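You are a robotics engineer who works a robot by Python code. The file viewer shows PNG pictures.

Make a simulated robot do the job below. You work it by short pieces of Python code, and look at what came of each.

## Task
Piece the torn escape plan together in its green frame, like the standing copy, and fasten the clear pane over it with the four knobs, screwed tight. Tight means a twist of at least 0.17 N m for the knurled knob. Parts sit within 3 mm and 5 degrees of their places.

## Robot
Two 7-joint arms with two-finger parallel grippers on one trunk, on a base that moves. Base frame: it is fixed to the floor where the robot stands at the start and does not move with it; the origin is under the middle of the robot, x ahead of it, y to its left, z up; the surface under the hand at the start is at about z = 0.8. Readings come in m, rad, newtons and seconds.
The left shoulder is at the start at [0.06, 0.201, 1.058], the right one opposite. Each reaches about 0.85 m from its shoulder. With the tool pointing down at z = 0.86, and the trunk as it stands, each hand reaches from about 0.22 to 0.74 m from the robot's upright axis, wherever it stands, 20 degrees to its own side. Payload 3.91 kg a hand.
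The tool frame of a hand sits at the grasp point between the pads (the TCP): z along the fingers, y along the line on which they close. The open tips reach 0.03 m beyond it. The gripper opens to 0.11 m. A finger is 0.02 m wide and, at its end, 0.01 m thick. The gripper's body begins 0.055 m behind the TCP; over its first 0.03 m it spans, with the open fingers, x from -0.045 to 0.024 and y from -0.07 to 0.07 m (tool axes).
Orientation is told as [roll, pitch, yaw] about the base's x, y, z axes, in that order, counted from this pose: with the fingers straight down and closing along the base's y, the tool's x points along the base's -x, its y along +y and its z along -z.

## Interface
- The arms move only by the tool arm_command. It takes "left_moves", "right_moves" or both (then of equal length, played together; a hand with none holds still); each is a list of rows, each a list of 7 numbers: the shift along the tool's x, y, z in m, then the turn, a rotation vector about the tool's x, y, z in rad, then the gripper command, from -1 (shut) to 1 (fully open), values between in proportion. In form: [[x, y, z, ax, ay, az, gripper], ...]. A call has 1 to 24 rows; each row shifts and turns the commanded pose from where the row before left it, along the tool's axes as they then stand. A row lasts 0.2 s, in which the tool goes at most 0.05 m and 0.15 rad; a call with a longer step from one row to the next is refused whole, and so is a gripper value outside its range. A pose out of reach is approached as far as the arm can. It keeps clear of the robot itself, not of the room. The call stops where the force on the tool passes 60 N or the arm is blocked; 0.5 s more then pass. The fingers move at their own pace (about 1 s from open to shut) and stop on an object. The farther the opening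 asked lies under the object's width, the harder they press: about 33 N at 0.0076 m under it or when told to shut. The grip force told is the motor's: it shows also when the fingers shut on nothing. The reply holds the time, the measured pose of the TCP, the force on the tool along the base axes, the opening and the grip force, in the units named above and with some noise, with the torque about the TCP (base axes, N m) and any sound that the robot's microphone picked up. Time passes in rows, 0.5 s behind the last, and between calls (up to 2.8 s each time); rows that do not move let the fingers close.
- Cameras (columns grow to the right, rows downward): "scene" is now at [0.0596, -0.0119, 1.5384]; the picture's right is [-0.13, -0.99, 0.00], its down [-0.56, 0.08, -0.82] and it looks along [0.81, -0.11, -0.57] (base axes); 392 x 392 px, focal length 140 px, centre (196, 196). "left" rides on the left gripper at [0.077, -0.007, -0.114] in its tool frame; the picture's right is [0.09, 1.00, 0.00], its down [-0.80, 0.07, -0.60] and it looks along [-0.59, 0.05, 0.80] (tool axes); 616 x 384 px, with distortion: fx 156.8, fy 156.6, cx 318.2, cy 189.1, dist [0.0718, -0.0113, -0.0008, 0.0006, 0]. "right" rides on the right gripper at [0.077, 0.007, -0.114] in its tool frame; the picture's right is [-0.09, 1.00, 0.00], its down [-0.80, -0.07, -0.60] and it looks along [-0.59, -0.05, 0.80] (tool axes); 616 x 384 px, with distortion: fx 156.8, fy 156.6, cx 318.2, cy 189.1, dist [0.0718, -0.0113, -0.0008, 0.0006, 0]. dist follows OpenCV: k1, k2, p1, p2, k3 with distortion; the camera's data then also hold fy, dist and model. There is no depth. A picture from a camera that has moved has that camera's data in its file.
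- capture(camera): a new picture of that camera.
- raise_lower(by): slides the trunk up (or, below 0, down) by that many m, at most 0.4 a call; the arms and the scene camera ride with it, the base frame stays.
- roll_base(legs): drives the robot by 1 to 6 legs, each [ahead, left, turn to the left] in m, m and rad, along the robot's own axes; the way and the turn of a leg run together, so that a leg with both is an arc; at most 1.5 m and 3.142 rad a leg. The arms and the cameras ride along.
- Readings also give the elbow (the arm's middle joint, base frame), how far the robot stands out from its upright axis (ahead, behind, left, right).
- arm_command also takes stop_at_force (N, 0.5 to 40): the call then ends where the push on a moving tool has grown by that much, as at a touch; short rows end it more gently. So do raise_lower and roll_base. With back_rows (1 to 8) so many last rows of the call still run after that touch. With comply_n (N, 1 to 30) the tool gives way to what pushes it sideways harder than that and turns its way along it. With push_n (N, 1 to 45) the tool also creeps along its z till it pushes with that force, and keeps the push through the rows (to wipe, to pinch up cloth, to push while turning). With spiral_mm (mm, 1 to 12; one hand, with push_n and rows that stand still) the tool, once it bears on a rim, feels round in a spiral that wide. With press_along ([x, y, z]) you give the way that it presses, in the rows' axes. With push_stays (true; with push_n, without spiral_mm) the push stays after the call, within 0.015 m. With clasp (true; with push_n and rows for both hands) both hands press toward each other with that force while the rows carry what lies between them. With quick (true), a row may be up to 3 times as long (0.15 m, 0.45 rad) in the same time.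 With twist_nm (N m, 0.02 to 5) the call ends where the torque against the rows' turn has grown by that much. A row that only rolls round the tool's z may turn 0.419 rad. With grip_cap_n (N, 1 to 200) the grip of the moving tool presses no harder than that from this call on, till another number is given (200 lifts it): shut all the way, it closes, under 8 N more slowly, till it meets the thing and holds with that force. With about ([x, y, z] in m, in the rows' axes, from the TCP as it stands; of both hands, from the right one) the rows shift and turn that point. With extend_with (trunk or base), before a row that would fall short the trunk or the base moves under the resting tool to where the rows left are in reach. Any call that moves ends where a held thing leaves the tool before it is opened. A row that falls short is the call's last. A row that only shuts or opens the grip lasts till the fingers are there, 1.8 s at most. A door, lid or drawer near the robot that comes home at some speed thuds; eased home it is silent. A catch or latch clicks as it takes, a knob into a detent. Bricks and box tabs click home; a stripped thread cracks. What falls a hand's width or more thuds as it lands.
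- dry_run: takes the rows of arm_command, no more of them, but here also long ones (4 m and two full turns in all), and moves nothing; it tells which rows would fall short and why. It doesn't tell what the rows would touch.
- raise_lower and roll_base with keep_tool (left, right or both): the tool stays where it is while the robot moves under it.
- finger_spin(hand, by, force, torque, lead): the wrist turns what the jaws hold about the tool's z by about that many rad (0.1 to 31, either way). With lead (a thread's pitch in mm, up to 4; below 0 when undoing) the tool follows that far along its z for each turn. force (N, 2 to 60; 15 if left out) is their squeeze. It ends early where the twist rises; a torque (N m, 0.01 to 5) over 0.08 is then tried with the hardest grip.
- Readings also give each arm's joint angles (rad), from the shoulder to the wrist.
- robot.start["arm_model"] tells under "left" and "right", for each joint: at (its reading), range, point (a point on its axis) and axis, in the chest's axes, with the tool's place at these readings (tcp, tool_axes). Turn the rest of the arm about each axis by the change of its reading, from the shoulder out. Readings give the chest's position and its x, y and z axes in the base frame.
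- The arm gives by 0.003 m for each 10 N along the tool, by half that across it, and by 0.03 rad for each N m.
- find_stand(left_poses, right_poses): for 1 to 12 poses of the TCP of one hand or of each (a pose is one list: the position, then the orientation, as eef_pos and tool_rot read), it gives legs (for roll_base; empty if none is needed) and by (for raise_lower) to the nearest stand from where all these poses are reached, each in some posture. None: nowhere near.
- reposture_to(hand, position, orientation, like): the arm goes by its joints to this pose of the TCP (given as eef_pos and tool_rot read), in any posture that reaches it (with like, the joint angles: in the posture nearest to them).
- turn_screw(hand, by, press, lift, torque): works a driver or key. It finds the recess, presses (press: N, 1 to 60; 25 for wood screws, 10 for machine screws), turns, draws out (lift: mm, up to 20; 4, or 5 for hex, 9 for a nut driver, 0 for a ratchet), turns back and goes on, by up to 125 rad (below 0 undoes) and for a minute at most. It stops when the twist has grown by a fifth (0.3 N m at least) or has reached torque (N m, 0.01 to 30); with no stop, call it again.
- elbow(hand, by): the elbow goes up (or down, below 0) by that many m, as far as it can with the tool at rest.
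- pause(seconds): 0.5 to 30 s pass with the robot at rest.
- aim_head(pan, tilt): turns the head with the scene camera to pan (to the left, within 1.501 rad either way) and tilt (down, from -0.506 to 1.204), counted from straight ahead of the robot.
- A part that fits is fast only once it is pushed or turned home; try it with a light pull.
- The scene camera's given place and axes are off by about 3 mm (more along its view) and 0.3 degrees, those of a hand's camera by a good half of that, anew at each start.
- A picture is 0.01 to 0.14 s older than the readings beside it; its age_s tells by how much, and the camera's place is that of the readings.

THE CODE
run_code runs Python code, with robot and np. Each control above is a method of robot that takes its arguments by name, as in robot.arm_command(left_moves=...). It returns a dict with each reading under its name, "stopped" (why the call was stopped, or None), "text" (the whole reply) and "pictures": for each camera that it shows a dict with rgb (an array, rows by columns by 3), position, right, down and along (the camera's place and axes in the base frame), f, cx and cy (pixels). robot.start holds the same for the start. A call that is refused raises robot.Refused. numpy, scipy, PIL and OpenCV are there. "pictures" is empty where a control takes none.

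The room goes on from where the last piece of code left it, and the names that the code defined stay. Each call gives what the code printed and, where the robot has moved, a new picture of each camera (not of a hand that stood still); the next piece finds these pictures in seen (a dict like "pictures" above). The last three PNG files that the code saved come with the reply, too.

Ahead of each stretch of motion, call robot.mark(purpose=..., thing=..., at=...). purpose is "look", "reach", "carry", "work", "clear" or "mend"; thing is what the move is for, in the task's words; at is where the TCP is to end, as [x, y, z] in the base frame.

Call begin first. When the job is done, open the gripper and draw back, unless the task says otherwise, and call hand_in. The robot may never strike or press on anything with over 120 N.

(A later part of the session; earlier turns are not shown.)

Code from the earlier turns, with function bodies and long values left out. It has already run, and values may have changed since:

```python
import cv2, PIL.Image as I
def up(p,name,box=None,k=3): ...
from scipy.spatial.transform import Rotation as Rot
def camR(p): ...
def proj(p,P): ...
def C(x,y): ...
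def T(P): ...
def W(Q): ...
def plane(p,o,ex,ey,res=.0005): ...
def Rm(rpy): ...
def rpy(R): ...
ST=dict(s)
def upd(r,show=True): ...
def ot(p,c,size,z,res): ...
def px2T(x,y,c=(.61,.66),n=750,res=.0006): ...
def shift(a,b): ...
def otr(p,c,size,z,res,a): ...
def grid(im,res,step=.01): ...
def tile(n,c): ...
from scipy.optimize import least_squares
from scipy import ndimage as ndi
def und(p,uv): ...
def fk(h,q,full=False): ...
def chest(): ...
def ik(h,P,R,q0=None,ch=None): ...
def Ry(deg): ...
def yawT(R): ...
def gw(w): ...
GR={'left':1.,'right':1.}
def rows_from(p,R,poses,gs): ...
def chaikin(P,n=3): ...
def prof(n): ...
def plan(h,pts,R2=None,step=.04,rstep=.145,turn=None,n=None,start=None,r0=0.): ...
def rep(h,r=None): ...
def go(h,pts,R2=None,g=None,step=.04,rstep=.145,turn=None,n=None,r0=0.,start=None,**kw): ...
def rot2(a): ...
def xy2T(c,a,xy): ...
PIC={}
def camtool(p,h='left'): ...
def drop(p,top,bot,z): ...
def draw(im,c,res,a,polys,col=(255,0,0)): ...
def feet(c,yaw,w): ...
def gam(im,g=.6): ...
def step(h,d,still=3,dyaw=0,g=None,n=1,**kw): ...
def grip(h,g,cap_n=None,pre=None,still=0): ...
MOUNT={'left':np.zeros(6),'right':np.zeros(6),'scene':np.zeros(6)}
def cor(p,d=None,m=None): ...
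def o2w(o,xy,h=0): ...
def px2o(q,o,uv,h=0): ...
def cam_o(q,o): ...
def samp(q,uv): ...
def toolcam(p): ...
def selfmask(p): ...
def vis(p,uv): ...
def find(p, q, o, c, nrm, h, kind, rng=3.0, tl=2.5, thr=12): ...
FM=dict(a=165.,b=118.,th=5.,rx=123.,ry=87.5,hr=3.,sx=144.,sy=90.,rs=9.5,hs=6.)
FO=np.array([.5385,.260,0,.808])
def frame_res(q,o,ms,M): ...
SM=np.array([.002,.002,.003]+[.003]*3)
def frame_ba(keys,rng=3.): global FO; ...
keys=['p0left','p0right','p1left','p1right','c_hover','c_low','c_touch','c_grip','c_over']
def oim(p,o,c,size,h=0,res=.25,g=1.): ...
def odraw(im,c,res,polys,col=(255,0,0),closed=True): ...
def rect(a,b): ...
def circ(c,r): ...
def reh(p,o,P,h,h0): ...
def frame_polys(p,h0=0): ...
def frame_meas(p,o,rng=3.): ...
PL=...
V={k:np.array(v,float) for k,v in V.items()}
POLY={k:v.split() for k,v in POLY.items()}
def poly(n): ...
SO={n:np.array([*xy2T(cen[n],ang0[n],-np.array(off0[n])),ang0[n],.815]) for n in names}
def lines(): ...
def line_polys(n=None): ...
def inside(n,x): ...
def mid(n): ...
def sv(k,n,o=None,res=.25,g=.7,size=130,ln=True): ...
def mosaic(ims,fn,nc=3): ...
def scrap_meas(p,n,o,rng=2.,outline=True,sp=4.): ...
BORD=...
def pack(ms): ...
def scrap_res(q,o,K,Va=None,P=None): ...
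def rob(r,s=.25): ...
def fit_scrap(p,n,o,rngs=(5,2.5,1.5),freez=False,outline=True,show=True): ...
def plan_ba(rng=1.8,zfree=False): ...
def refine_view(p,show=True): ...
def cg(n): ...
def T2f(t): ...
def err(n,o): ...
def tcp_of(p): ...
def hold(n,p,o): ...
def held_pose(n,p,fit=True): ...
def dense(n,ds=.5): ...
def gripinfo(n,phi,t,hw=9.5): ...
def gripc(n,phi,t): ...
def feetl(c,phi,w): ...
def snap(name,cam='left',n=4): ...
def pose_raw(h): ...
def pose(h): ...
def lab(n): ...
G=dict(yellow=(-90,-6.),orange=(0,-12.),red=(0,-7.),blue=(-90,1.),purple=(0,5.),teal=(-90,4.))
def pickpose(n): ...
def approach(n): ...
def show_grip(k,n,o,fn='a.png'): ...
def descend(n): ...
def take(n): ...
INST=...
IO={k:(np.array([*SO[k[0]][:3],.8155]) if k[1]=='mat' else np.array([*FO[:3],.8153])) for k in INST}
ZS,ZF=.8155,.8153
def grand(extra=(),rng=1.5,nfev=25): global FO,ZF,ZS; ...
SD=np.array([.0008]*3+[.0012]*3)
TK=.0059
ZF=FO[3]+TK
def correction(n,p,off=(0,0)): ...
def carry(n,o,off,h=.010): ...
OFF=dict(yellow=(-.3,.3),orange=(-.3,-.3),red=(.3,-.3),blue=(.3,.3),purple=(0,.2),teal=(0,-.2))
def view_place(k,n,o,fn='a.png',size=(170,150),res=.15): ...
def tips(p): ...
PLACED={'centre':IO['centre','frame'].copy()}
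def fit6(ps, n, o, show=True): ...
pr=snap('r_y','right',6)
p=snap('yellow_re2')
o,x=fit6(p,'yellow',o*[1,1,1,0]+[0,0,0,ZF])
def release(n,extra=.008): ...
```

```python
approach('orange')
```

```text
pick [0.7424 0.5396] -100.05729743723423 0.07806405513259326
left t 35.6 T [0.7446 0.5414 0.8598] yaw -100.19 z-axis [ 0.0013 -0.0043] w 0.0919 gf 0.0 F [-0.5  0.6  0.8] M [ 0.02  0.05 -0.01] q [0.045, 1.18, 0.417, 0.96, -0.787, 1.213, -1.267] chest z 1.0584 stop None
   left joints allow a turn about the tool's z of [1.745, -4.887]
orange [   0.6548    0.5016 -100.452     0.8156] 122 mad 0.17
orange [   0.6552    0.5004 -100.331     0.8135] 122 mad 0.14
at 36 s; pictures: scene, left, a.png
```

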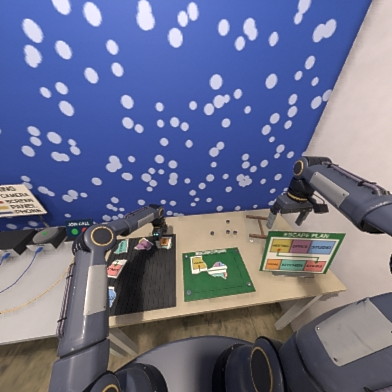

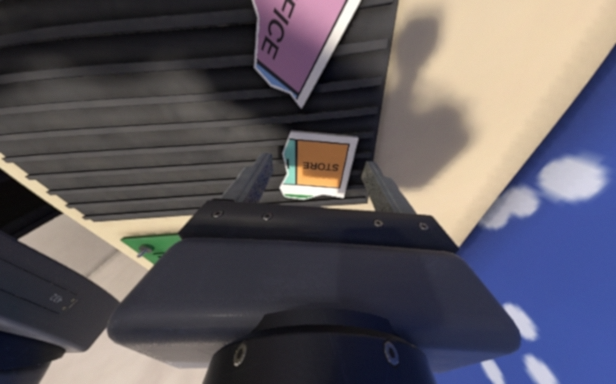

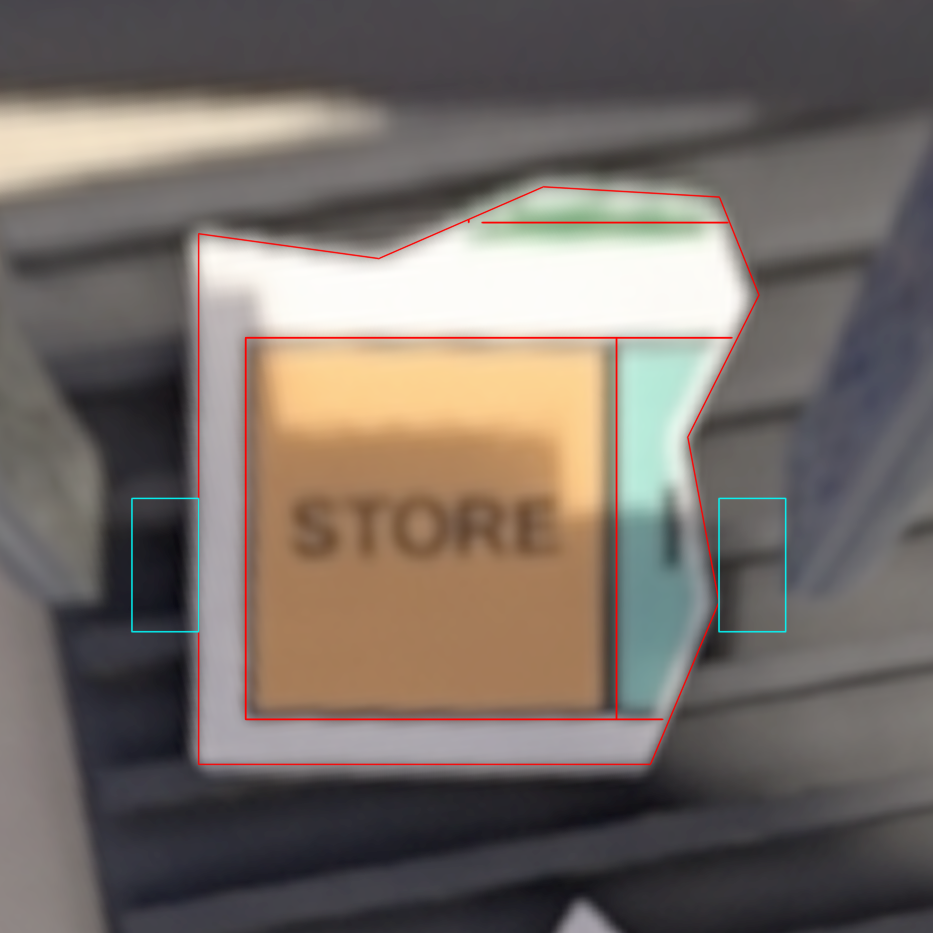

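```python
FM.update(bb=.3,bs=.1)
def frame_res(q,o,ms,M):
    k=ms[:,0].astype(int);h=np.array([0,-M['th'],M['hr']/2,M['hs']])[k];xy=px2o(q,o,ms[:,3:5],h);n=ms[:,1:3]
    d=(xy*n).sum(1)
    r=np.where(k<2,d-np.abs(n)@[M['a'],M['b']],np.where(k==2,d-np.abs(n)@[M['rx'],M['ry']],np.linalg.norm(xy-n*[M['sx'],M['sy']],axis=1)-M['rs']))
    return (r/ms[:,5]+np.array([M['bb'],M['bb'],0,-M['bs']])[k])*np.array([1,.4,1,1])[k]
def grand(extra=(),rng=1.5,verbose=False):
    global FO,ZS,ZF,TK
    vs=sorted({v for l in INST.values() for v in l}|set(extra));ins=list(INST)
    fms={k:frame_meas(PIC[k],FO,2.) for k in vs};Ks={}
    for i in ins:
        for v in INST[i]:
            o=fit_scrap(PIC[v],i[0],IO[i],(4,2),show=False);Ks[i,v]=pack(scrap_meas(PIC[v],i[0],o,rng))
    vk=list(V);pk=list(PL);fk_=list(FM);V0=np.array(list(V.values()));P0_=np.array(list(PL.values()));F0=np.array(list(FM.values()))
    sl={};n=0
    for k,m in [('fo',4),('fm',len(FM)),('left',6),('right',6),('z',2),('pl',len(pk)),('v',V0.size)]+[(i,3) for i in ins]+[(v,6) for v in vs]: sl[k]=slice(n,n+m);n+=m
    x0=np.zeros(n);pw=np.full(n,.1)
    for k in('left','right'):x0[sl[k]]=MOUNT[k]/SM;pw[sl[k]]=1
    for v in vs:x0[sl[v]]=PIC[v].get('d',np.zeros(6))/SD;pw[sl[v]]=1
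    def un(x):
        P=dict(zip(pk,P0_+x[sl['pl']]));Va=V0+x[sl['v']].reshape(-1,2);P['WY']=P['WX']-35;P['Y0']=P['X0']-35
        for k,(a,b) in BORD.items():
            if a:Va[vk.index(k),0]=a*P['WX']
            if b:Va[vk.index(k),1]=b*P['WY']
        z=np.array([ZS,ZF])+x[sl['z']]*.001
        O={i:np.r_[IO[i][:3]+x[sl[i]]*[.001,.001,.5],z[0 if i[1]=='mat' else 1]] for i in ins}
        M=dict(zip(fk_,F0+x[sl['fm']]));M['ry']=M['rx']-35
        return FO+x[sl['fo']]*[.001,.001,.5,.001],M,P,Va,O,z
    blocks=[('f',v) for v in vs if len(fms[v])>10]+[('s',k) for k in Ks]
    def deps(b):
        v=b[1] if b[0]=='f' else b[1][1]
        return [v,PIC[v]['cam']]+(['fo','fm'] if b[0]=='f' else ['z','pl','v',b[1][0]])
    def ev(x,bl):
        fo,M,P,Va,O,z=un(x);out=[];qs={}
        for b in bl:
            v=deps(b)[0]
            if v not in qs:qs[v]=cor(PIC[v],x[sl[v]]*SD,x[sl[PIC[v]['cam']]]*SM)
            out.append(frame_res(qs[v],fo,fms[v],M) if b[0]=='f' else scrap_res(qs[v],O[b[1][0]],Ks[b[1]],Va,P))
        return out
    x=x0.copy()
    for it in range(3):
        r0=ev(x,blocks);st=np.r_[0,np.cumsum([len(r) for r in r0])];J=np.zeros((st[-1],n))
        for k,s_ in sl.items():
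            idx=[j for j,b in enumerate(blocks) if k in deps(b)]
            for c in range(s_.start,s_.stop):
                y=x.copy();y[c]+=1e-4
                for j,r in zip(idx,ev(y,[blocks[j] for j in idx])):J[st[j]:st[j+1],c]=(r-r0[j])/1e-4
        r=np.concatenate(r0);dx=np.zeros(n)
        for _ in range(12):
            e=r+J@dx;w=.64/.25**2/(1+(e/.25)**2)
            Hs=J.T@(J*w[:,None])+np.diag(pw**2);dx=-np.linalg.solve(Hs,J.T@(w*r)+pw**2*x)
        x+=dx
    fo,M,P,Va,O,z=un(x);FO=fo;FM.update(M);PL.update({k:float(v) for k,v in P.items()});V.update(dict(zip(vk,Va)));IO.update(O);ZS,ZF=z;TK=ZF-FO[3]
    print('mad',np.median(np.abs(e)),'FO',FO,'z',z,{k:round(float(v),2) for k,v in FM.items()},{k:(v*1000).round(1) for k,v in MOUNT.items()},{k:round(v,2) for k,v in PL.items()})
    if verbose:print({v:(PIC[v]['d']*1000).round(1).tolist() for v in vs})
    for i in ins:
        if i[1]=='mat':SO[i[0]]=IO[i].copy()
        else:print(i,IO[i],err(i[0],IO[i]))
INST['orange','mat'].append('orange_hover');IO['orange','mat']=SO['orange'].copy()
INST['yellow','frame']=['yellow_rel'];IO['yellow','frame']=np.r_[PLACED['yellow'][:3],ZF]
INST['purple','mat']=['p1left','orange_hover'];IO['purple','mat']=np.r_[SO['purple'][:3],ZS]
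EX=keys+['c_near','yellow_over','yellow_in']
grand(EX,2.5);grand(EX);print(PIC['orange_hover']['d'],SO['orange'])
print('tip',tcp_of(PIC['c_rel'])[0][2]-FO[3])
mosaic([sv('orange_hover',n,res=.17) for n in('orange','purple')],'a.png',2)
```

```text
mad 0.07047117774775 FO [ 0.5378  0.2601 -0.3289  0.8095] z [0.8156 0.8152] {'a': 164.66, 'b': 117.61, 'th': 7.65, 'rx': 120.99, 'ry': 85.99, 'hr': 4.93, 'sx': 142.75, 'sy': 87.94, 'rs': 9.26, 'hs': 6.59, 'bb': 0.2, 'bs': -0.16} {'left': array([ 0.2,  0.7,  0.1, -0.6, -1.6,  0. ]), 'right': array([ 1.5, -0. ,  0.9, -1.9,  1. , -0.4]), 'scene': array([0., 0., 0., 0., 0., 0.])} {'X0': 112.92, 'Y0': 77.92, 'YA': 13.88, 'YB': -20.52, 'YG': -3.34, 'D1': -40.48, 'D2': 28.78, 'D3': -57.95, 'D4': 38.49, 'G1': -79.4, 'G2': 76.82, 'WX': 119.64, 'WY': 84.64, 'gap': 0.52, 'bo': 0.71, 'bl': 0.7}
('centre', 'frame') [ 0.5379  0.2596 -0.5786  0.8152] (array([0.5034, 0.0072]), np.float64(-0.24963228214284072))
('yellow', 'frame') [ 0.5375  0.2596 -0.5523  0.8152] (array([ 0.6034, -0.0528]), np.float64(-0.22336414311925523))
mad 0.06975094969370778 FO [ 0.5378  0.26   -0.334   0.8096] z [0.8157 0.8153] {'a': 164.63, 'b': 117.6, 'th': 7.64, 'rx': 120.99, 'ry': 85.99, 'hr': 4.93, 'sx': 142.73, 'sy': 87.94, 'rs': 9.26, 'hs': 6.61, 'bb': 0.19, 'bs': -0.14} {'left': array([ 0.2,  0.7,  0.1, -0.6, -1.6,  0. ]), 'right': array([ 1.5, -0. ,  0.9, -1.9,  1. , -0.4]), 'scene': array([0., 0., 0., 0., 0., 0.])} {'X0': 112.84, 'Y0': 77.84, 'YA': 13.93, 'YB': -20.6, 'YG': -3.35, 'D1': -40.34, 'D2': 28.75, 'D3': -57.94, 'D4': 38.45, 'G1': -79.38, 'G2': 76.81, 'WX': 119.64, 'WY': 84.64, 'gap': 0.5, 'bo': 0.69, 'bl': 0.63}
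('centre', 'frame') [ 0.5379  0.2595 -0.5851  0.8153] (array([0.5641, 0.0101]), np.float64(-0.2511905577746063))
('yellow', 'frame') [ 0.5375  0.2596 -0.5305  0.8153] (array([ 0.6083, -0.0396]), np.float64(-0.19656299330125648))
Traceback (most recent call last):
  File "code38", line 64, in <module>
    grand(EX,2.5);grand(EX);print(PIC['orange_hover']['d'],SO['orange'])
                                  ~~~~~~~~~~~~~~~~~~~^^^^^
KeyError: 'd'
at 36 s; pictures: none, as the robot has not moved
```

```python
def grand(extra=(),rng=1.5,verbose=False):
    global FO,ZS,ZF,TK
    vs=sorted({v for l in INST.values() for v in l}|set(extra));ins=list(INST)
    fms={k:frame_meas(PIC[k],FO,2.) for k in vs};Ks={}
    for i in ins:
        for v in INST[i]:
            o=fit_scrap(PIC[v],i[0],IO[i],(4,2),show=False);Ks[i,v]=pack(scrap_meas(PIC[v],i[0],o,rng))
    vk=list(V);pk=list(PL);fk_=list(FM);V0=np.array(list(V.values()));P0_=np.array(list(PL.values()));F0=np.array(list(FM.values()))
    sl={};n=0
    for k,m in [('fo',4),('fm',len(FM)),('left',6),('right',6),('z',2),('pl',len(pk)),('v',V0.size)]+[(i,3) for i in ins]+[(v,6) for v in vs]: sl[k]=slice(n,n+m);n+=m
    x0=np.zeros(n);pw=np.full(n,.1)
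    for k in('left','right'):x0[sl[k]]=MOUNT[k]/SM;pw[sl[k]]=1
    for v in vs:x0[sl[v]]=PIC[v].get('d',np.zeros(6))/SD;pw[sl[v]]=1
    def un(x):
        P=dict(zip(pk,P0_+x[sl['pl']]));Va=V0+x[sl['v']].reshape(-1,2);P['WY']=P['WX']-35;P['Y0']=P['X0']-35
        for k,(a,b) in BORD.items():
            if a:Va[vk.index(k),0]=a*P['WX']
            if b:Va[vk.index(k),1]=b*P['WY']
        z=np.array([ZS,ZF])+x[sl['z']]*.001
        O={i:np.r_[IO[i][:3]+x[sl[i]]*[.001,.001,.5],z[0 if i[1]=='mat' else 1]] for i in ins}
        M=dict(zip(fk_,F0+x[sl['fm']]));M['ry']=M['rx']-35
        return FO+x[sl['fo']]*[.001,.001,.5,.001],M,P,Va,O,z
    blocks=[('f',v) for v in vs if len(fms[v])>10]+[('s',k) for k in Ks]
    def deps(b):
        v=b[1] if b[0]=='f' else b[1][1]
        return [v,PIC[v]['cam']]+(['fo','fm'] if b[0]=='f' else ['z','pl','v',b[1][0]])
    def ev(x,bl):
        fo,M,P,Va,O,z=un(x);out=[];qs={}
        for b in bl:
            v=deps(b)[0]
            if v not in qs:qs[v]=cor(PIC[v],x[sl[v]]*SD,x[sl[PIC[v]['cam']]]*SM)
            out.append(frame_res(qs[v],fo,fms[v],M) if b[0]=='f' else scrap_res(qs[v],O[b[1][0]],Ks[b[1]],Va,P))
        return out
    x=x0.copy()
    for it in range(3):
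        r0=ev(x,blocks);st=np.r_[0,np.cumsum([len(r) for r in r0])];J=np.zeros((st[-1],n))
        for k,s_ in sl.items():
            idx=[j for j,b in enumerate(blocks) if k in deps(b)]
            for c in range(s_.start,s_.stop):
                y=x.copy();y[c]+=1e-4
                for j,r in zip(idx,ev(y,[blocks[j] for j in idx])):J[st[j]:st[j+1],c]=(r-r0[j])/1e-4
        r=np.concatenate(r0);dx=np.zeros(n)
        for _ in range(12):
            e=r+J@dx;w=.64/.25**2/(1+(e/.25)**2)
            Hs=J.T@(J*w[:,None])+np.diag(pw**2);dx=-np.linalg.solve(Hs,J.T@(w*r)+pw**2*x)
        x+=dx
    fo,M,P,Va,O,z=un(x);FO=fo;FM.update(M);PL.update({k:float(v) for k,v in P.items()});V.update(dict(zip(vk,Va)));IO.update(O);ZS,ZF=z;TK=ZF-FO[3]
    for k in('left','right'):MOUNT[k]=x[sl[k]]*SM
    for v in vs:PIC[v]['d']=x[sl[v]]*SD
    print('mad',np.median(np.abs(e)),'FO',FO,'z',z,{k:round(float(v),2) for k,v in FM.items()},{k:(v*1000).round(1) for k,v in MOUNT.items()},{k:round(v,2) for k,v in PL.items()})
    if verbose:print({v:(PIC[v]['d']*1000).round(1).tolist() for v in vs})
    for i in ins:
        if i[1]=='mat':SO[i[0]]=IO[i].copy()
        else:print(i,IO[i],err(i[0],IO[i]))
grand(EX);print(PIC['orange_hover']['d'],SO['orange'])
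print('tip',tcp_of(PIC['c_rel'])[0][2]-FO[3])
mosaic([sv('orange_hover',n,res=.17) for n in('orange','purple')],'a.png',2)
```

```text
mad 0.06949840352885579 FO [ 0.5378  0.2601 -0.3333  0.8096] z [0.8157 0.8153] {'a': 164.63, 'b': 117.6, 'th': 7.63, 'rx': 120.98, 'ry': 85.98, 'hr': 4.94, 'sx': 142.74, 'sy': 87.93, 'rs': 9.26, 'hs': 6.62, 'bb': 0.19, 'bs': -0.14} {'left': array([-0.3,  1.4,  0.5,  0.5, -1.8,  0.7]), 'right': array([ 1. , -0.3,  1.4, -2.3,  1.2,  0.5]), 'scene': array([0., 0., 0., 0., 0., 0.])} {'X0': 112.84, 'Y0': 77.84, 'YA': 13.93, 'YB': -20.59, 'YG': -3.35, 'D1': -40.37, 'D2': 28.76, 'D3': -57.92, 'D4': 38.47, 'G1': -79.39, 'G2': 76.81, 'WX': 119.64, 'WY': 84.64, 'gap': 0.5, 'bo': 0.69, 'bl': 0.64}
('centre', 'frame') [ 0.5379  0.2595 -0.5842  0.8153] (array([0.539 , 0.0023]), np.float64(-0.25088779405612627))
('yellow', 'frame') [ 0.5375  0.2596 -0.5273  0.8153] (array([ 0.5977, -0.0446]), np.float64(-0.19394620493065418))
[-0.0011  0.0011  0.     -0.0009 -0.0004 -0.0001] [   0.6534    0.4997 -100.4486    0.8157]
tip 0.030550839282173392
at 36 s; pictures: a.png
```

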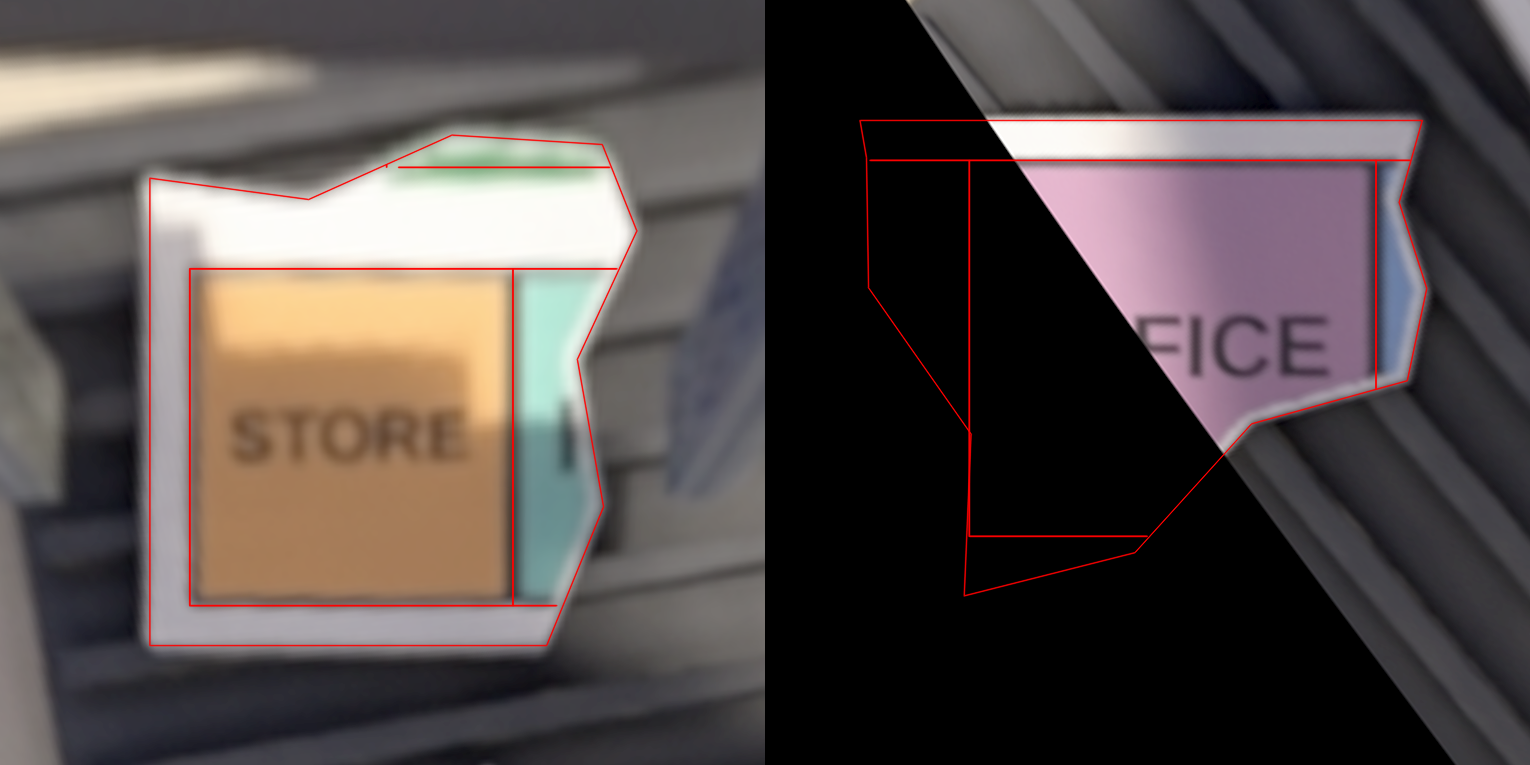

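```python
TIPD=.0305
def refine_on(p,n,o):
    p['d']=np.zeros(6)
    K=pack(scrap_meas(p,n,fit_scrap(p,n,o,(3,1.5),freez=True,show=False),1.5))
    f=lambda x:np.r_[rob(scrap_res(cor(p,x*SD),o,K))*.8,x]
    x=np.zeros(6)
    for sc_ in(2,.7):x=least_squares(lambda x:np.r_[rob(scrap_res(cor(p,x*SD),o,K),sc_)*sc_*3,x],x).x
    p['d']=least_squares(f,x).x*SD;print('view on',n,(p['d']*1000).round(1))
def descend(n,ov=.0034):
    c,yw,w=pickpose(n)
    r=go('left',[W([*c,ZS-ov+TIPD])],Ry(yw),n=3)
    p=snap(n+'_low');refine_on(p,n,SO[n]);t=T(tcp_of(p)[0]);ovl=ZS-t[2]+TIPD
    print('overlap %.1f'%(ovl*1000),'xy off',((t[:2]-c)*1000).round(1));INST[n,'mat'].append(n+'_low');return ovl
G['orange']=(0,-12.5)
ovl=descend('orange')
```

```text
left t 36.5 T [0.7416 0.5374 0.8448] yaw -100.71 z-axis [0.0003 0.0071] w 0.0919 gf 0.1 F [ 0.1  0.4 -0.2] M [ 0.    0.02 -0.04] q [0.044, 1.199, 0.403, 0.981, -0.801, 1.18, -1.251] chest z 1.0584 stop None
   left joints allow a turn about the tool's z of [1.745, -4.887]
view on orange [ 1.  -1.2 -0.1  0.4  0.3  0. ]
overlap 2.5 xy off [-1.5 -1.5]
at 37 s; pictures: scene, left
```

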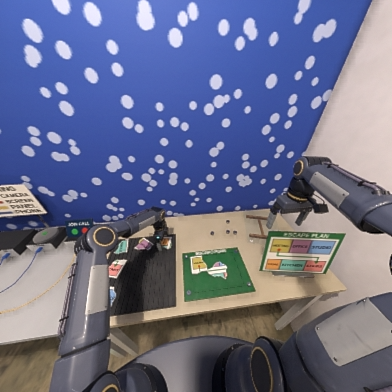

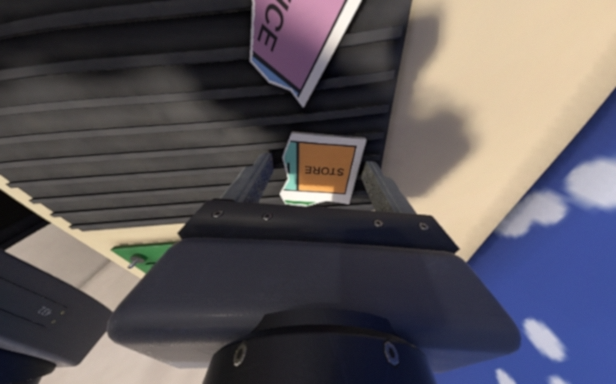

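```python
def pose6(n,oo,x):
    c=cg(n);C=o2w(oo,c);ex=o2w(oo,c+[1000,0])-C;ey=o2w(oo,c+[0,1000])-C
    return C,Rot.from_rotvec(ex*x[5]/50-ey*x[4]/50).as_matrix()@np.array([ex,ey,[0,0,1]]).T
def goal6(n,off,h,dang=0):
    C,R=pose6(n,np.r_[xy2T(FO[:2],FO[2],off),FO[2],ZF+h],np.zeros(6));return C,Rot.from_rotvec([0,0,np.deg2rad(dang)]).as_matrix()@R
def tcp_goal(n,p,oo,x,off,h,dang=0):
    C,R=pose6(n,oo,x);Cg,Rg=goal6(n,off,h,dang);tp,tR=tcp_of(p);D=Rg@R.T;return Cg+D@(tp-C),D@tR
def take(n,pre=None):
    r=grip('left',-1,10,pre=pre)
    p=snap(n+'_grip');oo,x=fit6(p,n,fit_scrap(p,n,SO[n],(4,2),show=False),False);hold(n,p,oo)
    C,R=pose6(n,oo,x);tp,tR=tcp_of(p);print('overlap %.1f'%((TIPD-(tR.T@(C-tp))[2])*1000),'tilt in hand (deg)',np.rad2deg(tR.T@R[:,2])[:2].round(2));return oo,x
def measure(n,name):
    p=snap(name);refine_view(p);o=held_pose(n,p,False);oo,x=fit6(p,n,o,False);e,da=err(n,oo)
    hs=(oo[3]-ZF)*1000+(poly(n)-cg(n))@x[4:]/50;tp,tR=tcp_of(p);w=ST['left_grip_width']/2+.003
    tz=[((tp+tR@[0,sg*w,TIPD])[2]-FO[3])*1000 for sg in(1,-1)]
    print(n,'off',e.round(2),'%.2f deg'%da,'bottom %.1f (%.1f..%.1f)'%((oo[3]-ZF)*1000,hs.min(),hs.max()),'tips(+y,-y)',np.round(tz,1));return p,oo,x
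def carry(n,oo,x,off,h=.0095):
    p=PIC[n+'_grip'];tp,tR=tcp_of(p);gp,gR=tcp_goal(n,p,oo,x,off,h)
    robot.mark(purpose='carry',thing=lab(n),at=(gp-[0,0,h-.003]).tolist())
    r=go('left',[[*tp[:2],.895],[*gp[:2],.895],gp],gR,step=.035,turn=FO[2]-oo[2],r0=.06)
    return measure(n,n+'_over')
def servo(n,m,off,h,name,gain=1.,dang=0,k=2,still=2):
    p,oo,x=m;tp,tR=tcp_of(p);gp,gR=tcp_goal(n,p,oo,x,off,h,dang)
    gp[:2]=tp[:2]+gain*(gp-tp)[:2];rv=Rot.from_matrix(gR@tR.T).as_rotvec()*gain
    rows=rows_from(tp,tR,[(tp+(gp-tp)*(i+1)/k,Rot.from_rotvec(rv*(i+1)/k).as_matrix()@tR) for i in range(k)],[GR['left']]*k)+[[0,0,0,0,0,0,GR['left']]]*still
    r=upd(robot.arm_command(left_moves=rows),False);print('F',r.get('left_mean force',r['left_contact_force']),'M',T(r['left_wrist_torque']),'w',r['left_grip_width'],r['stopped'])
    return measure(n,name)
n='orange';OFF[n]=(0,-.3)
oo,x=take(n,[.001,.001,-.001])
if ST['left_grip_width']>.07: m=carry(n,oo,x,OFF[n])
```

```text
left t 38.6 T [0.7407 0.5383 0.8426] yaw -100.76 z-axis [-0.004   0.0058] w 0.076 gf 9.1 F [0.5 0.2 1. ] M [-0.01 -0.04 -0.01] q [0.042, 1.206, 0.401, 0.972, -0.799, 1.185, -1.257] chest z 1.0584 stop None
   left joints allow a turn about the tool's z of [1.745, -4.887]
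overlap 3.8 tilt in hand (deg) [0.43 0.13]
left t 42.1 T [0.4812 0.3418 0.8528] yaw -0.09 z-axis [-0.005 -0.002] w 0.076 gf 8.8 F [ 1.   0.8 -0.1] M [-0.01  0.    0.01] q [-0.665, 0.97, 0.049, 1.752, -0.473, 0.707, 1.096] chest z 1.0566 stop None
   left joints allow a turn about the tool's z of [4.538, -3.142]
view 132 [33 40 18 41] mad 0.08 [-0.5 -0.2  0.6  0.7 -0.9  0.1]
orange off [ 0.87 -0.27] 0.24 deg bottom 10.7 (10.5..10.9) tips(+y,-y) [12.8 13. ]
at 42 s; pictures: scene, left
```

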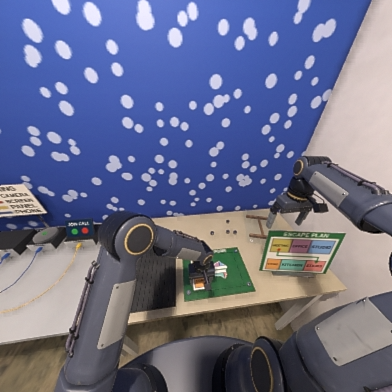

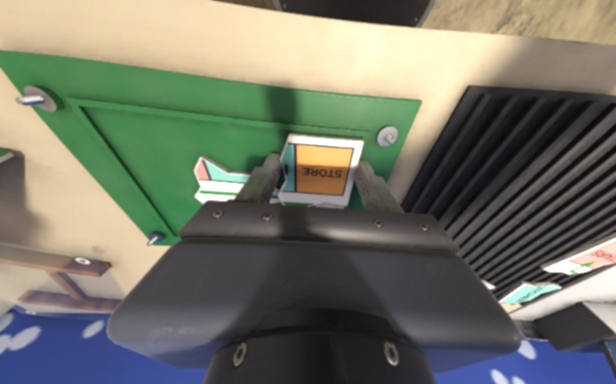

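```python
def good(n,m,off,tol=.6,ta=.45):
    e,da=err(n,m[1]);return np.abs(e-np.array(off)).max()<tol and abs(da)<ta
OFF[n]=(.1,-.2)
m=servo(n,m,OFF[n],.0068,n+'_near',still=0)
if good(n,m,OFF[n]): m=servo(n,m,OFF[n],.002,n+'_in',gain=.5)
```

```text
F [0.3, -0.3, -0.7] M [ 0.0133 -0.0049 -0.02  ] w 0.076 None
view 129 [31 39 18 41] mad 0.07 [ 0.1  0.3  0.1 -0.9 -0.7  0.1]
orange off [0.57 0.35] 0.16 deg bottom 6.3 (6.2..6.4) tips(+y,-y) [8.3 8.7]
F [0.55, -0.16, -0.42] M [-0.0057 -0.0356  0.    ] w 0.076 None
view 130 [31 39 18 42] mad 0.07 [-0.6  0.1 -0.5  1.  -1.  -0.4]
orange off [0.03 0.57] 0.19 deg bottom 2.7 (2.6..2.8) tips(+y,-y) [4.7 5.1]
at 44 s; pictures: scene, left
```

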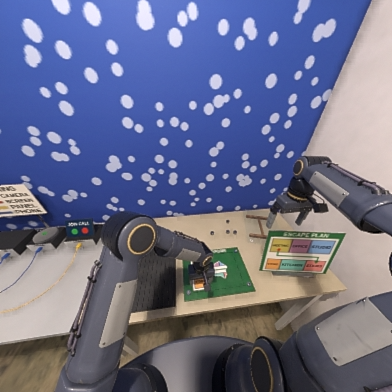

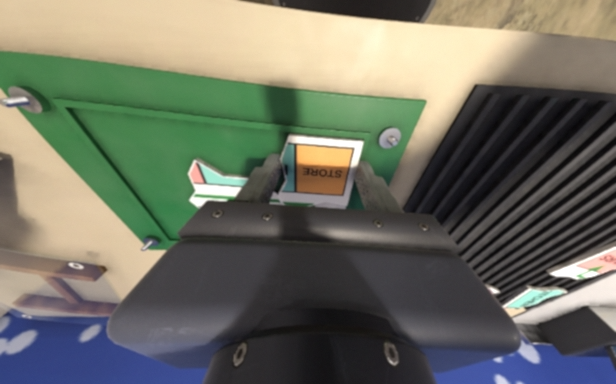

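```python
release(n)
```

```text
left t 44.4 T [0.4831 0.3413 0.8446] yaw -0.21 z-axis [-0.005 -0.002] w 0.0841 gf 0.1 F [0.1 0.4 0.2] M [0.01 0.04 0.05] q [-0.663, 0.99, 0.042, 1.751, -0.478, 0.689, 1.096] chest z 1.0566 stop None
   left_mean force [0.09, 0.08, -0.03]
   right_mean force [0.28, -0.01, -0.24]
   left joints allow a turn about the tool's z of [4.538, -3.142]
view 134 [30 39 23 42] mad 0.08 [-0.6  0.1 -0.5  1.  -0.9 -0.3]
orange err [0.89 0.5 ] 0.27 deg h,a,b [ 0.03 -0.13 -0.17] mad 0.07 {'l1': -0.0, 'BL': 0.3, 'o3': 0.1, 'o2': -0.0, 'o1': -0.1, 'c6': -0.2, 'c5': -0.2, 'y4': -0.2, 'y5': -0.1}
orange [ 0.5387  0.2593 -0.1     0.8153] 92 mad 0.07
flat (array([0.8857, 0.5088]), np.float64(0.2332735022258987))
at 44 s; pictures: scene, left, a.png
```

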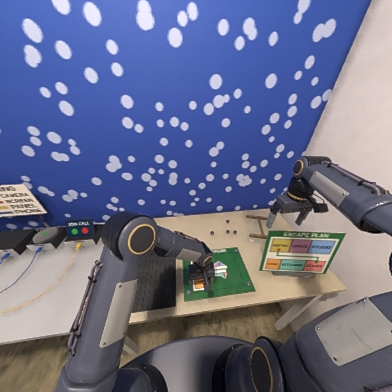

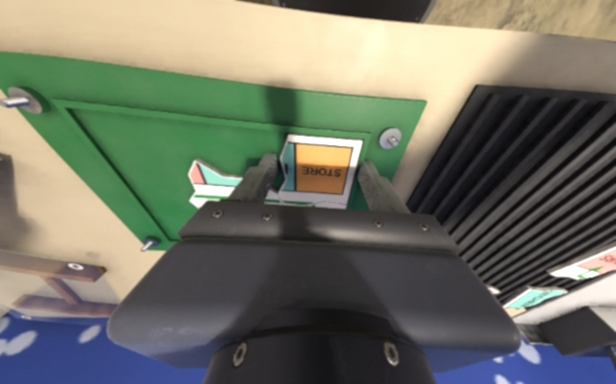

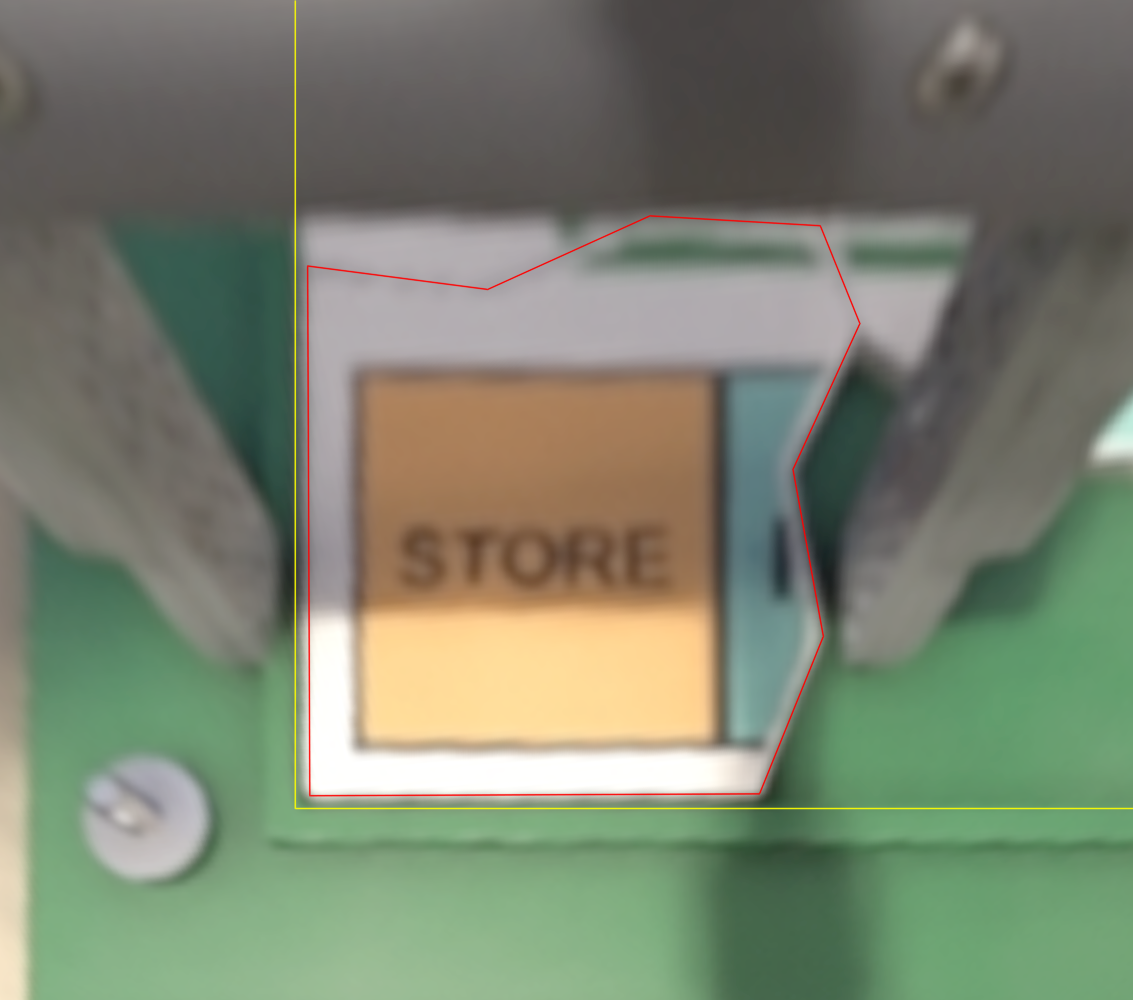

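```python
INST['orange','frame']=['orange_rel'];IO['orange','frame']=np.r_[PLACED['orange'][:3],ZF]
n='purple';G[n]=(0,4.);print(gripinfo(n,*G[n]))
approach(n)
INST[n,'mat'].append(n+'_hover');INST['teal','mat'].append(n+'_hover')
grand(EX,2.);show_grip(n+'_hover',n,SO[n]);show_grip(n+'_hover','teal',SO['teal'],'b.png');print(gripinfo(n,*G[n]))
```

```text
[[ 49.8438   1.6699   3.1391 -11.8871  17.7791]
 [-45.221    2.7515  13.307  -35.0221  -0.8907]]
pick [0.7431 0.645 ] -40.35754444582249 0.09506480572449467
left t 47.7 T [0.7426 0.6464 0.8595] yaw -40.49 z-axis [-0.0088 -0.0057] w 0.11 gf 0.0 F [0.1 0.6 0.5] M [-0.03 -0.    0.02] q [0.129, 1.079, 0.206, 0.984, -0.581, 1.154, -0.482] chest z 1.0571 stop None
   left joints allow a turn about the tool's z of [2.618, -4.014]
purple [  0.6925   0.6743 -40.3136   0.8157] 107 mad 0.12
purple [  0.6924   0.6744 -40.3215   0.8159] 107 mad 0.11
mad 0.0706869260457077 FO [ 0.5377  0.2603 -0.3204  0.8097] z [0.8159 0.8154] {'a': 164.47, 'b': 117.47, 'th': 7.95, 'rx': 120.92, 'ry': 85.92, 'hr': 4.93, 'sx': 142.63, 'sy': 87.86, 'rs': 9.21, 'hs': 6.54, 'bb': 0.18, 'bs': -0.11} {'left': array([-0.4,  1.3,  0.3,  0.5, -1.8,  0.6]), 'right': array([ 1.1, -0.2,  1.7, -1.8,  1.6,  0.5]), 'scene': array([0., 0., 0., 0., 0., 0.])} {'X0': 112.8, 'Y0': 77.8, 'YA': 13.88, 'YB': -20.54, 'YG': -3.35, 'D1': -40.82, 'D2': 28.84, 'D3': -57.81, 'D4': 38.53, 'G1': -79.36, 'G2': 76.75, 'WX': 119.52, 'WY': 84.52, 'gap': 0.5, 'bo': 0.72, 'bl': 0.67}
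('centre', 'frame') [ 0.5378  0.2598 -0.5699  0.8154] (array([0.4398, 0.0186]), np.float64(-0.2495739473054357))
('yellow', 'frame') [ 0.5374  0.2598 -0.5099  0.8154] (array([ 0.6187, -0.0239]), np.float64(-0.18955733374841088))
('orange', 'frame') [ 0.5385  0.2596 -0.0826  0.8154] (array([0.8625, 0.5373]), np.float64(0.23772853660150872))
[[ 49.9102   1.5707   3.0701 -12.1605  17.4051]
 [-45.2322   2.5238  13.2275 -34.7715  -1.1875]]
at 48 s; pictures: scene, left, a.png, b.png
```

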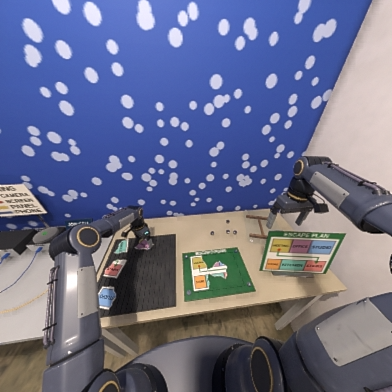

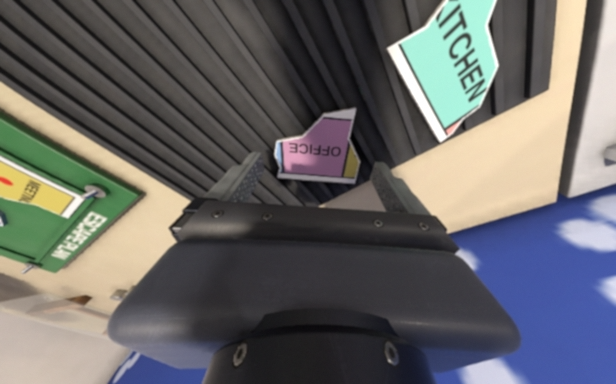

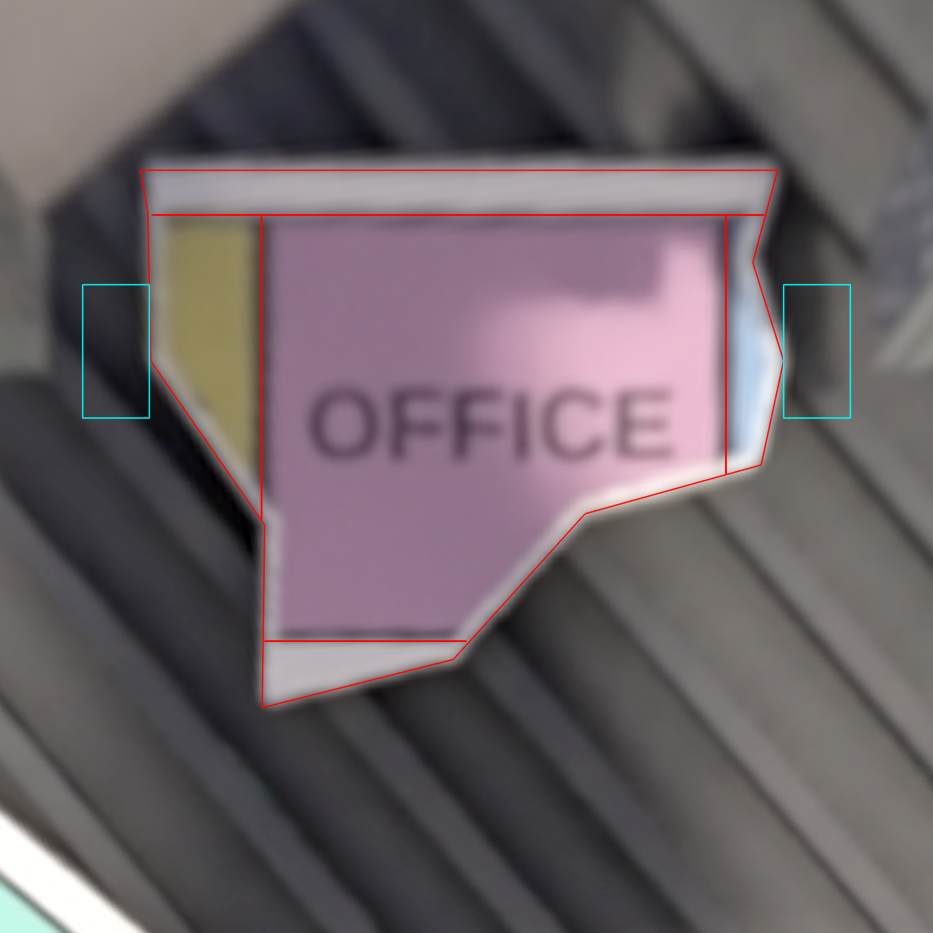

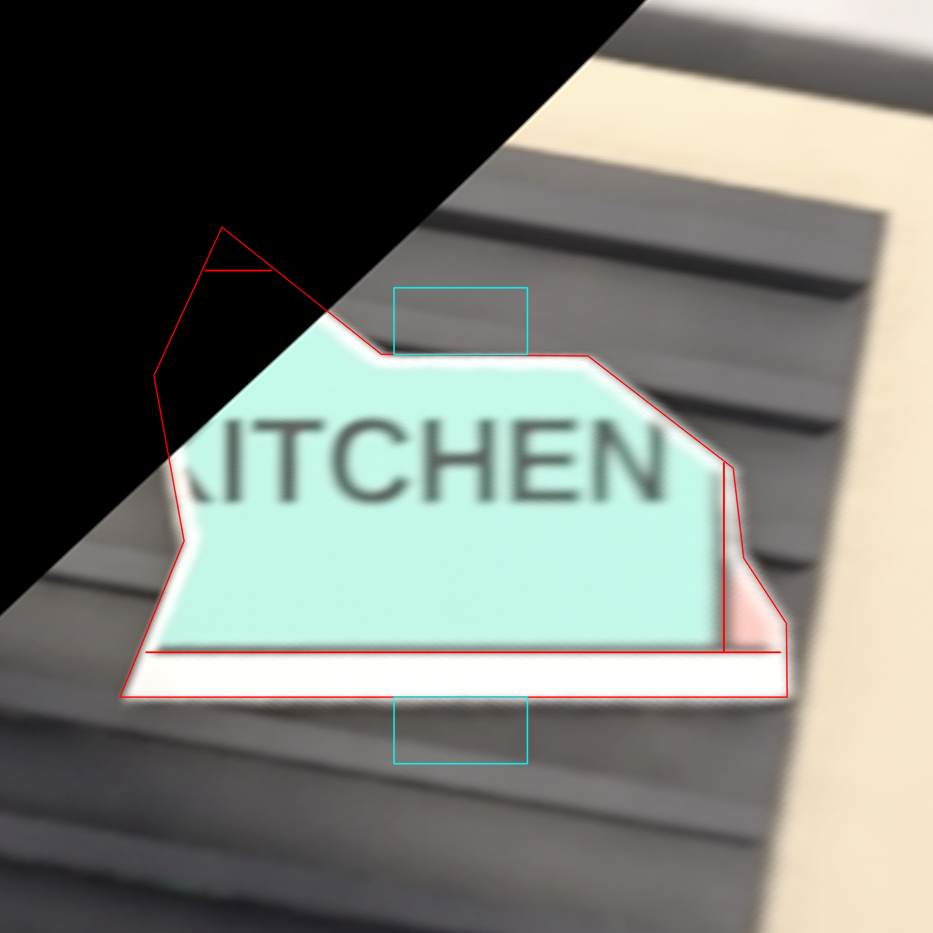

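```python
def pick(n,ov):
    ovl=descend(n,ov);c,yw,w=pickpose(n);t=T(tcp_of(PIC[n+'_low'])[0])
    pre=None if abs(ovl-ov)<.0006 else [*((c-t[:2])*.6),(ovl-ov)*.9]
    oo,x=take(n,pre);return oo,x,abs(ST['left_grip_width']-w+.0015)<.003
G[n]=(1,4.);OFF[n]=(.8,.4)
oo,x,ok=pick(n,.003)
if ok: m=carry(n,oo,x,OFF[n])
```

```text
left t 48.6 T [0.7407 0.6432 0.8436] yaw -39.28 z-axis [0.0006 0.0008] w 0.11 gf 0.1 F [ 0.6  0.2 -1.4] M [-0.    0.01 -0.03] q [0.126, 1.098, 0.19, 1.005, -0.59, 1.105, -0.443] chest z 1.0571 stop None
   left joints allow a turn about the tool's z of [2.793, -4.014]
view on purple [ 0.7  0.   0.4  0.   0.2 -0. ]
overlap 2.8 xy off [ 0.1 -1.1]
left t 50.3 T [0.7417 0.6437 0.8436] yaw -39.28 z-axis [0.0033 0.0025] w 0.0919 gf 6.2 F [-0.2 -0.1 -0.2] M [-0.02 -0.03  0.  ] q [0.127, 1.094, 0.19, 1.012, -0.592, 1.1, -0.442] chest z 1.0571 stop None
   left_mean force [-0.07, -0.05, 0.0]
   right_mean force [0.01, 0.05, -0.01]
   left joints allow a turn about the tool's z of [2.793, -4.014]
overlap 3.1 tilt in hand (deg) [-0.38  0.27]
left t 53.8 T [0.5975 0.2689 0.8527] yaw 7.53 z-axis [0.0033 0.0055] w 0.0919 gf 9.2 F [ 0.3 -0.2  0.1] M [-0.01  0.03  0.01] q [-0.627, 1.253, 0.075, 1.124, -0.417, 1.025, 1.049] chest z 1.0567 stop None
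   left joints allow a turn about the tool's z of [4.363, -2.618]
view 87 [35  0 28 24] mad 0.09 [ 0.  -1.2 -1.1  0.2  0.8  0.5]
purple off [ 1.41 -0.09] 0.30 deg bottom 9.6 (8.6..10.6) tips(+y,-y) [12.6 12.2]
at 54 s; pictures: scene, left
```

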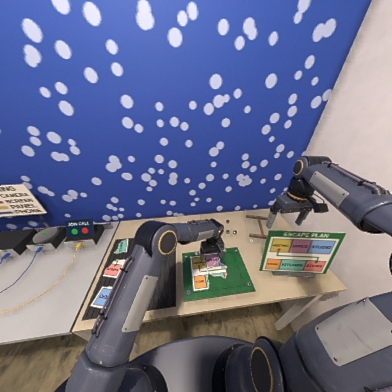

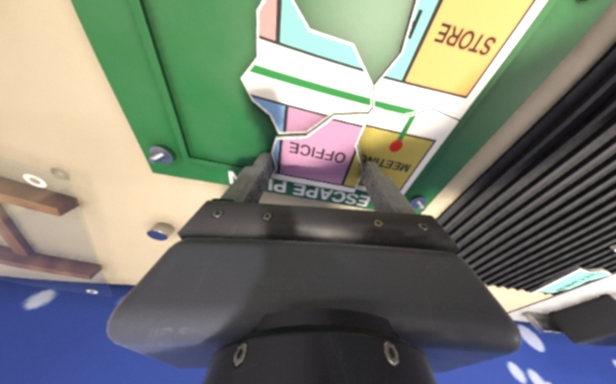

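```python
GRIP6={}
def inhand(n,p):
    pg,oo,x=GRIP6[n];C,R=pose6(n,oo,x);q0,q1=cor(pg),cor(p);D=camR(q1).T@camR(q0)
    return q1['position']+D@(C-q0['position']),D@R
def to_ox(n,C,R):
    c=T(C);d=T(R[:,0]);a=np.rad2deg(np.arctan2(d[0],-d[1]));oo=np.array([*xy2T(c[:2],a,-cg(n)),a,c[2]])
    return oo,np.array([0,0,0,0,R[2,0]*50,R[2,1]*50])
def track(n,p,C,R,pg=None,Cg=None,Rg=None):
    # photometric 6-dof fit against the picture taken at the grip
    if pg is None: pg,oo,x=GRIP6[n];Cg,Rg=pose6(n,oo,x)
    P=poly(n);X,Y=np.meshgrid(np.arange(P[:,0].min(),P[:,0].max(),.6),np.arange(P[:,1].min(),P[:,1].max(),.6))
    mk=np.zeros(X.shape,np.uint8);cv2.fillPoly(mk,[np.round((P-P.min(0))/.6).astype(np.int32)],1);mk=ndi.binary_erosion(mk,iterations=5)
    Lc=np.stack([X-cg(n)[0],Y-cg(n)[1],0*X],-1)/1000;q0,q1=cor(pg),cor(p)
    u0=proj(q0,Cg+Lc@Rg.T);mk&=vis(pg,u0)&vis(p,proj(q1,C+Lc@R.T));mf=mk.astype(float)
    def feat(q,uv,s):
        v=np.log(samp(q,uv).mean(-1)+5);g=lambda a,s:ndi.gaussian_filter(a*mf,s)/(ndi.gaussian_filter(mf,s)+1e-6)
        return (g(v,s)-g(v,s+3))[mk]
    y=np.zeros(6)
    def ps(y): return C+R@y[:3]/1000,R@Rot.from_rotvec(y[3:]/50).as_matrix()
    for sg in(3,1.2):
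        f0=feat(q0,u0,sg)
        def f(y):
            c,r=ps(y);f1=feat(q1,proj(q1,c+Lc@r.T),sg);return f1*(f0.std()/f1.std())-f0
        r=least_squares(lambda y:f(y-10),y+10,diff_step=1e-3,loss='soft_l1',f_scale=.02);y=r.x-10
    print('track',y.round(2),'resid %.2f'%(r.fun.std()/f0.std()));return ps(y)
def report(n,p,oo,x):
    e,da=err(n,oo);hs=(oo[3]-ZF)*1000+(poly(n)-cg(n))@x[4:]/50;tp,tR=tcp_of(p);w=ST['left_grip_width']/2+.003
    tz=[((tp+tR@[0,sg*w,TIPD])[2]-FO[3])*1000 for sg in(1,-1)]
    print(n,'off',e.round(2),'%.2f deg'%da,'bottom %.1f (%.1f..%.1f)'%((oo[3]-ZF)*1000,hs.min(),hs.max()),'tips(+y,-y)',np.round(tz,1))
def measure(n,name,p=None):
    p=p or snap(name);refine_view(p);C,R=inhand(n,p);C2,R2=track(n,p,C,R)
    if np.linalg.norm(C2-C)>.0004 or Rot.from_matrix(R2@R.T).magnitude()>.012:C,R=C2,R2;print('slipped')
    oo,x=to_ox(n,C,R);report(n,p,oo,x);return p,oo,x
GRIP6[n]=(PIC[n+'_grip'],oo,x)
_take=take
def take(n,pre=None):
    oo,x=_take(n,pre);GRIP6[n]=(PIC[n+'_grip'],oo,x);return oo,x
m=measure(n,None,PIC[n+'_over']);view_place(n+'_over',n,m[1]);up(PIC[n+'_grip'],'b.png',(230,80,410,220),6)
for k in('centre','yellow','orange'):print(err(k,fit_scrap(PIC[n+'_over'],k,IO[k,'frame'],(1.5,),outline=False)))
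```

```text
view 87 [35  0 28 24] mad 0.09 [ 0.  -1.2 -1.1  0.2  0.8  0.5]
track [ 0.15 -0.32  0.26 -0.31  0.05  0.22] resid 0.25
slipped
purple off [ 1.51 -0.4 ] 0.10 deg bottom 10.1 (9.8..10.4) tips(+y,-y) [12.6 12.2]
centre [ 0.5378  0.2601 -0.5351  0.8154] 57 mad 0.12
(array([0.167 , 0.0456]), np.float64(-0.21473323850500492))
yellow [ 0.5379  0.2603 -0.4623  0.8154] 27 mad 0.02
(array([0.085 , 0.4646]), np.float64(-0.1419300441392295))
orange [0.5386 0.2601 0.0525 0.8154] 40 mad 0.04
(array([0.4273, 0.3817]), np.float64(0.3728245132575694))
at 54 s; pictures: a.png, b.png
```

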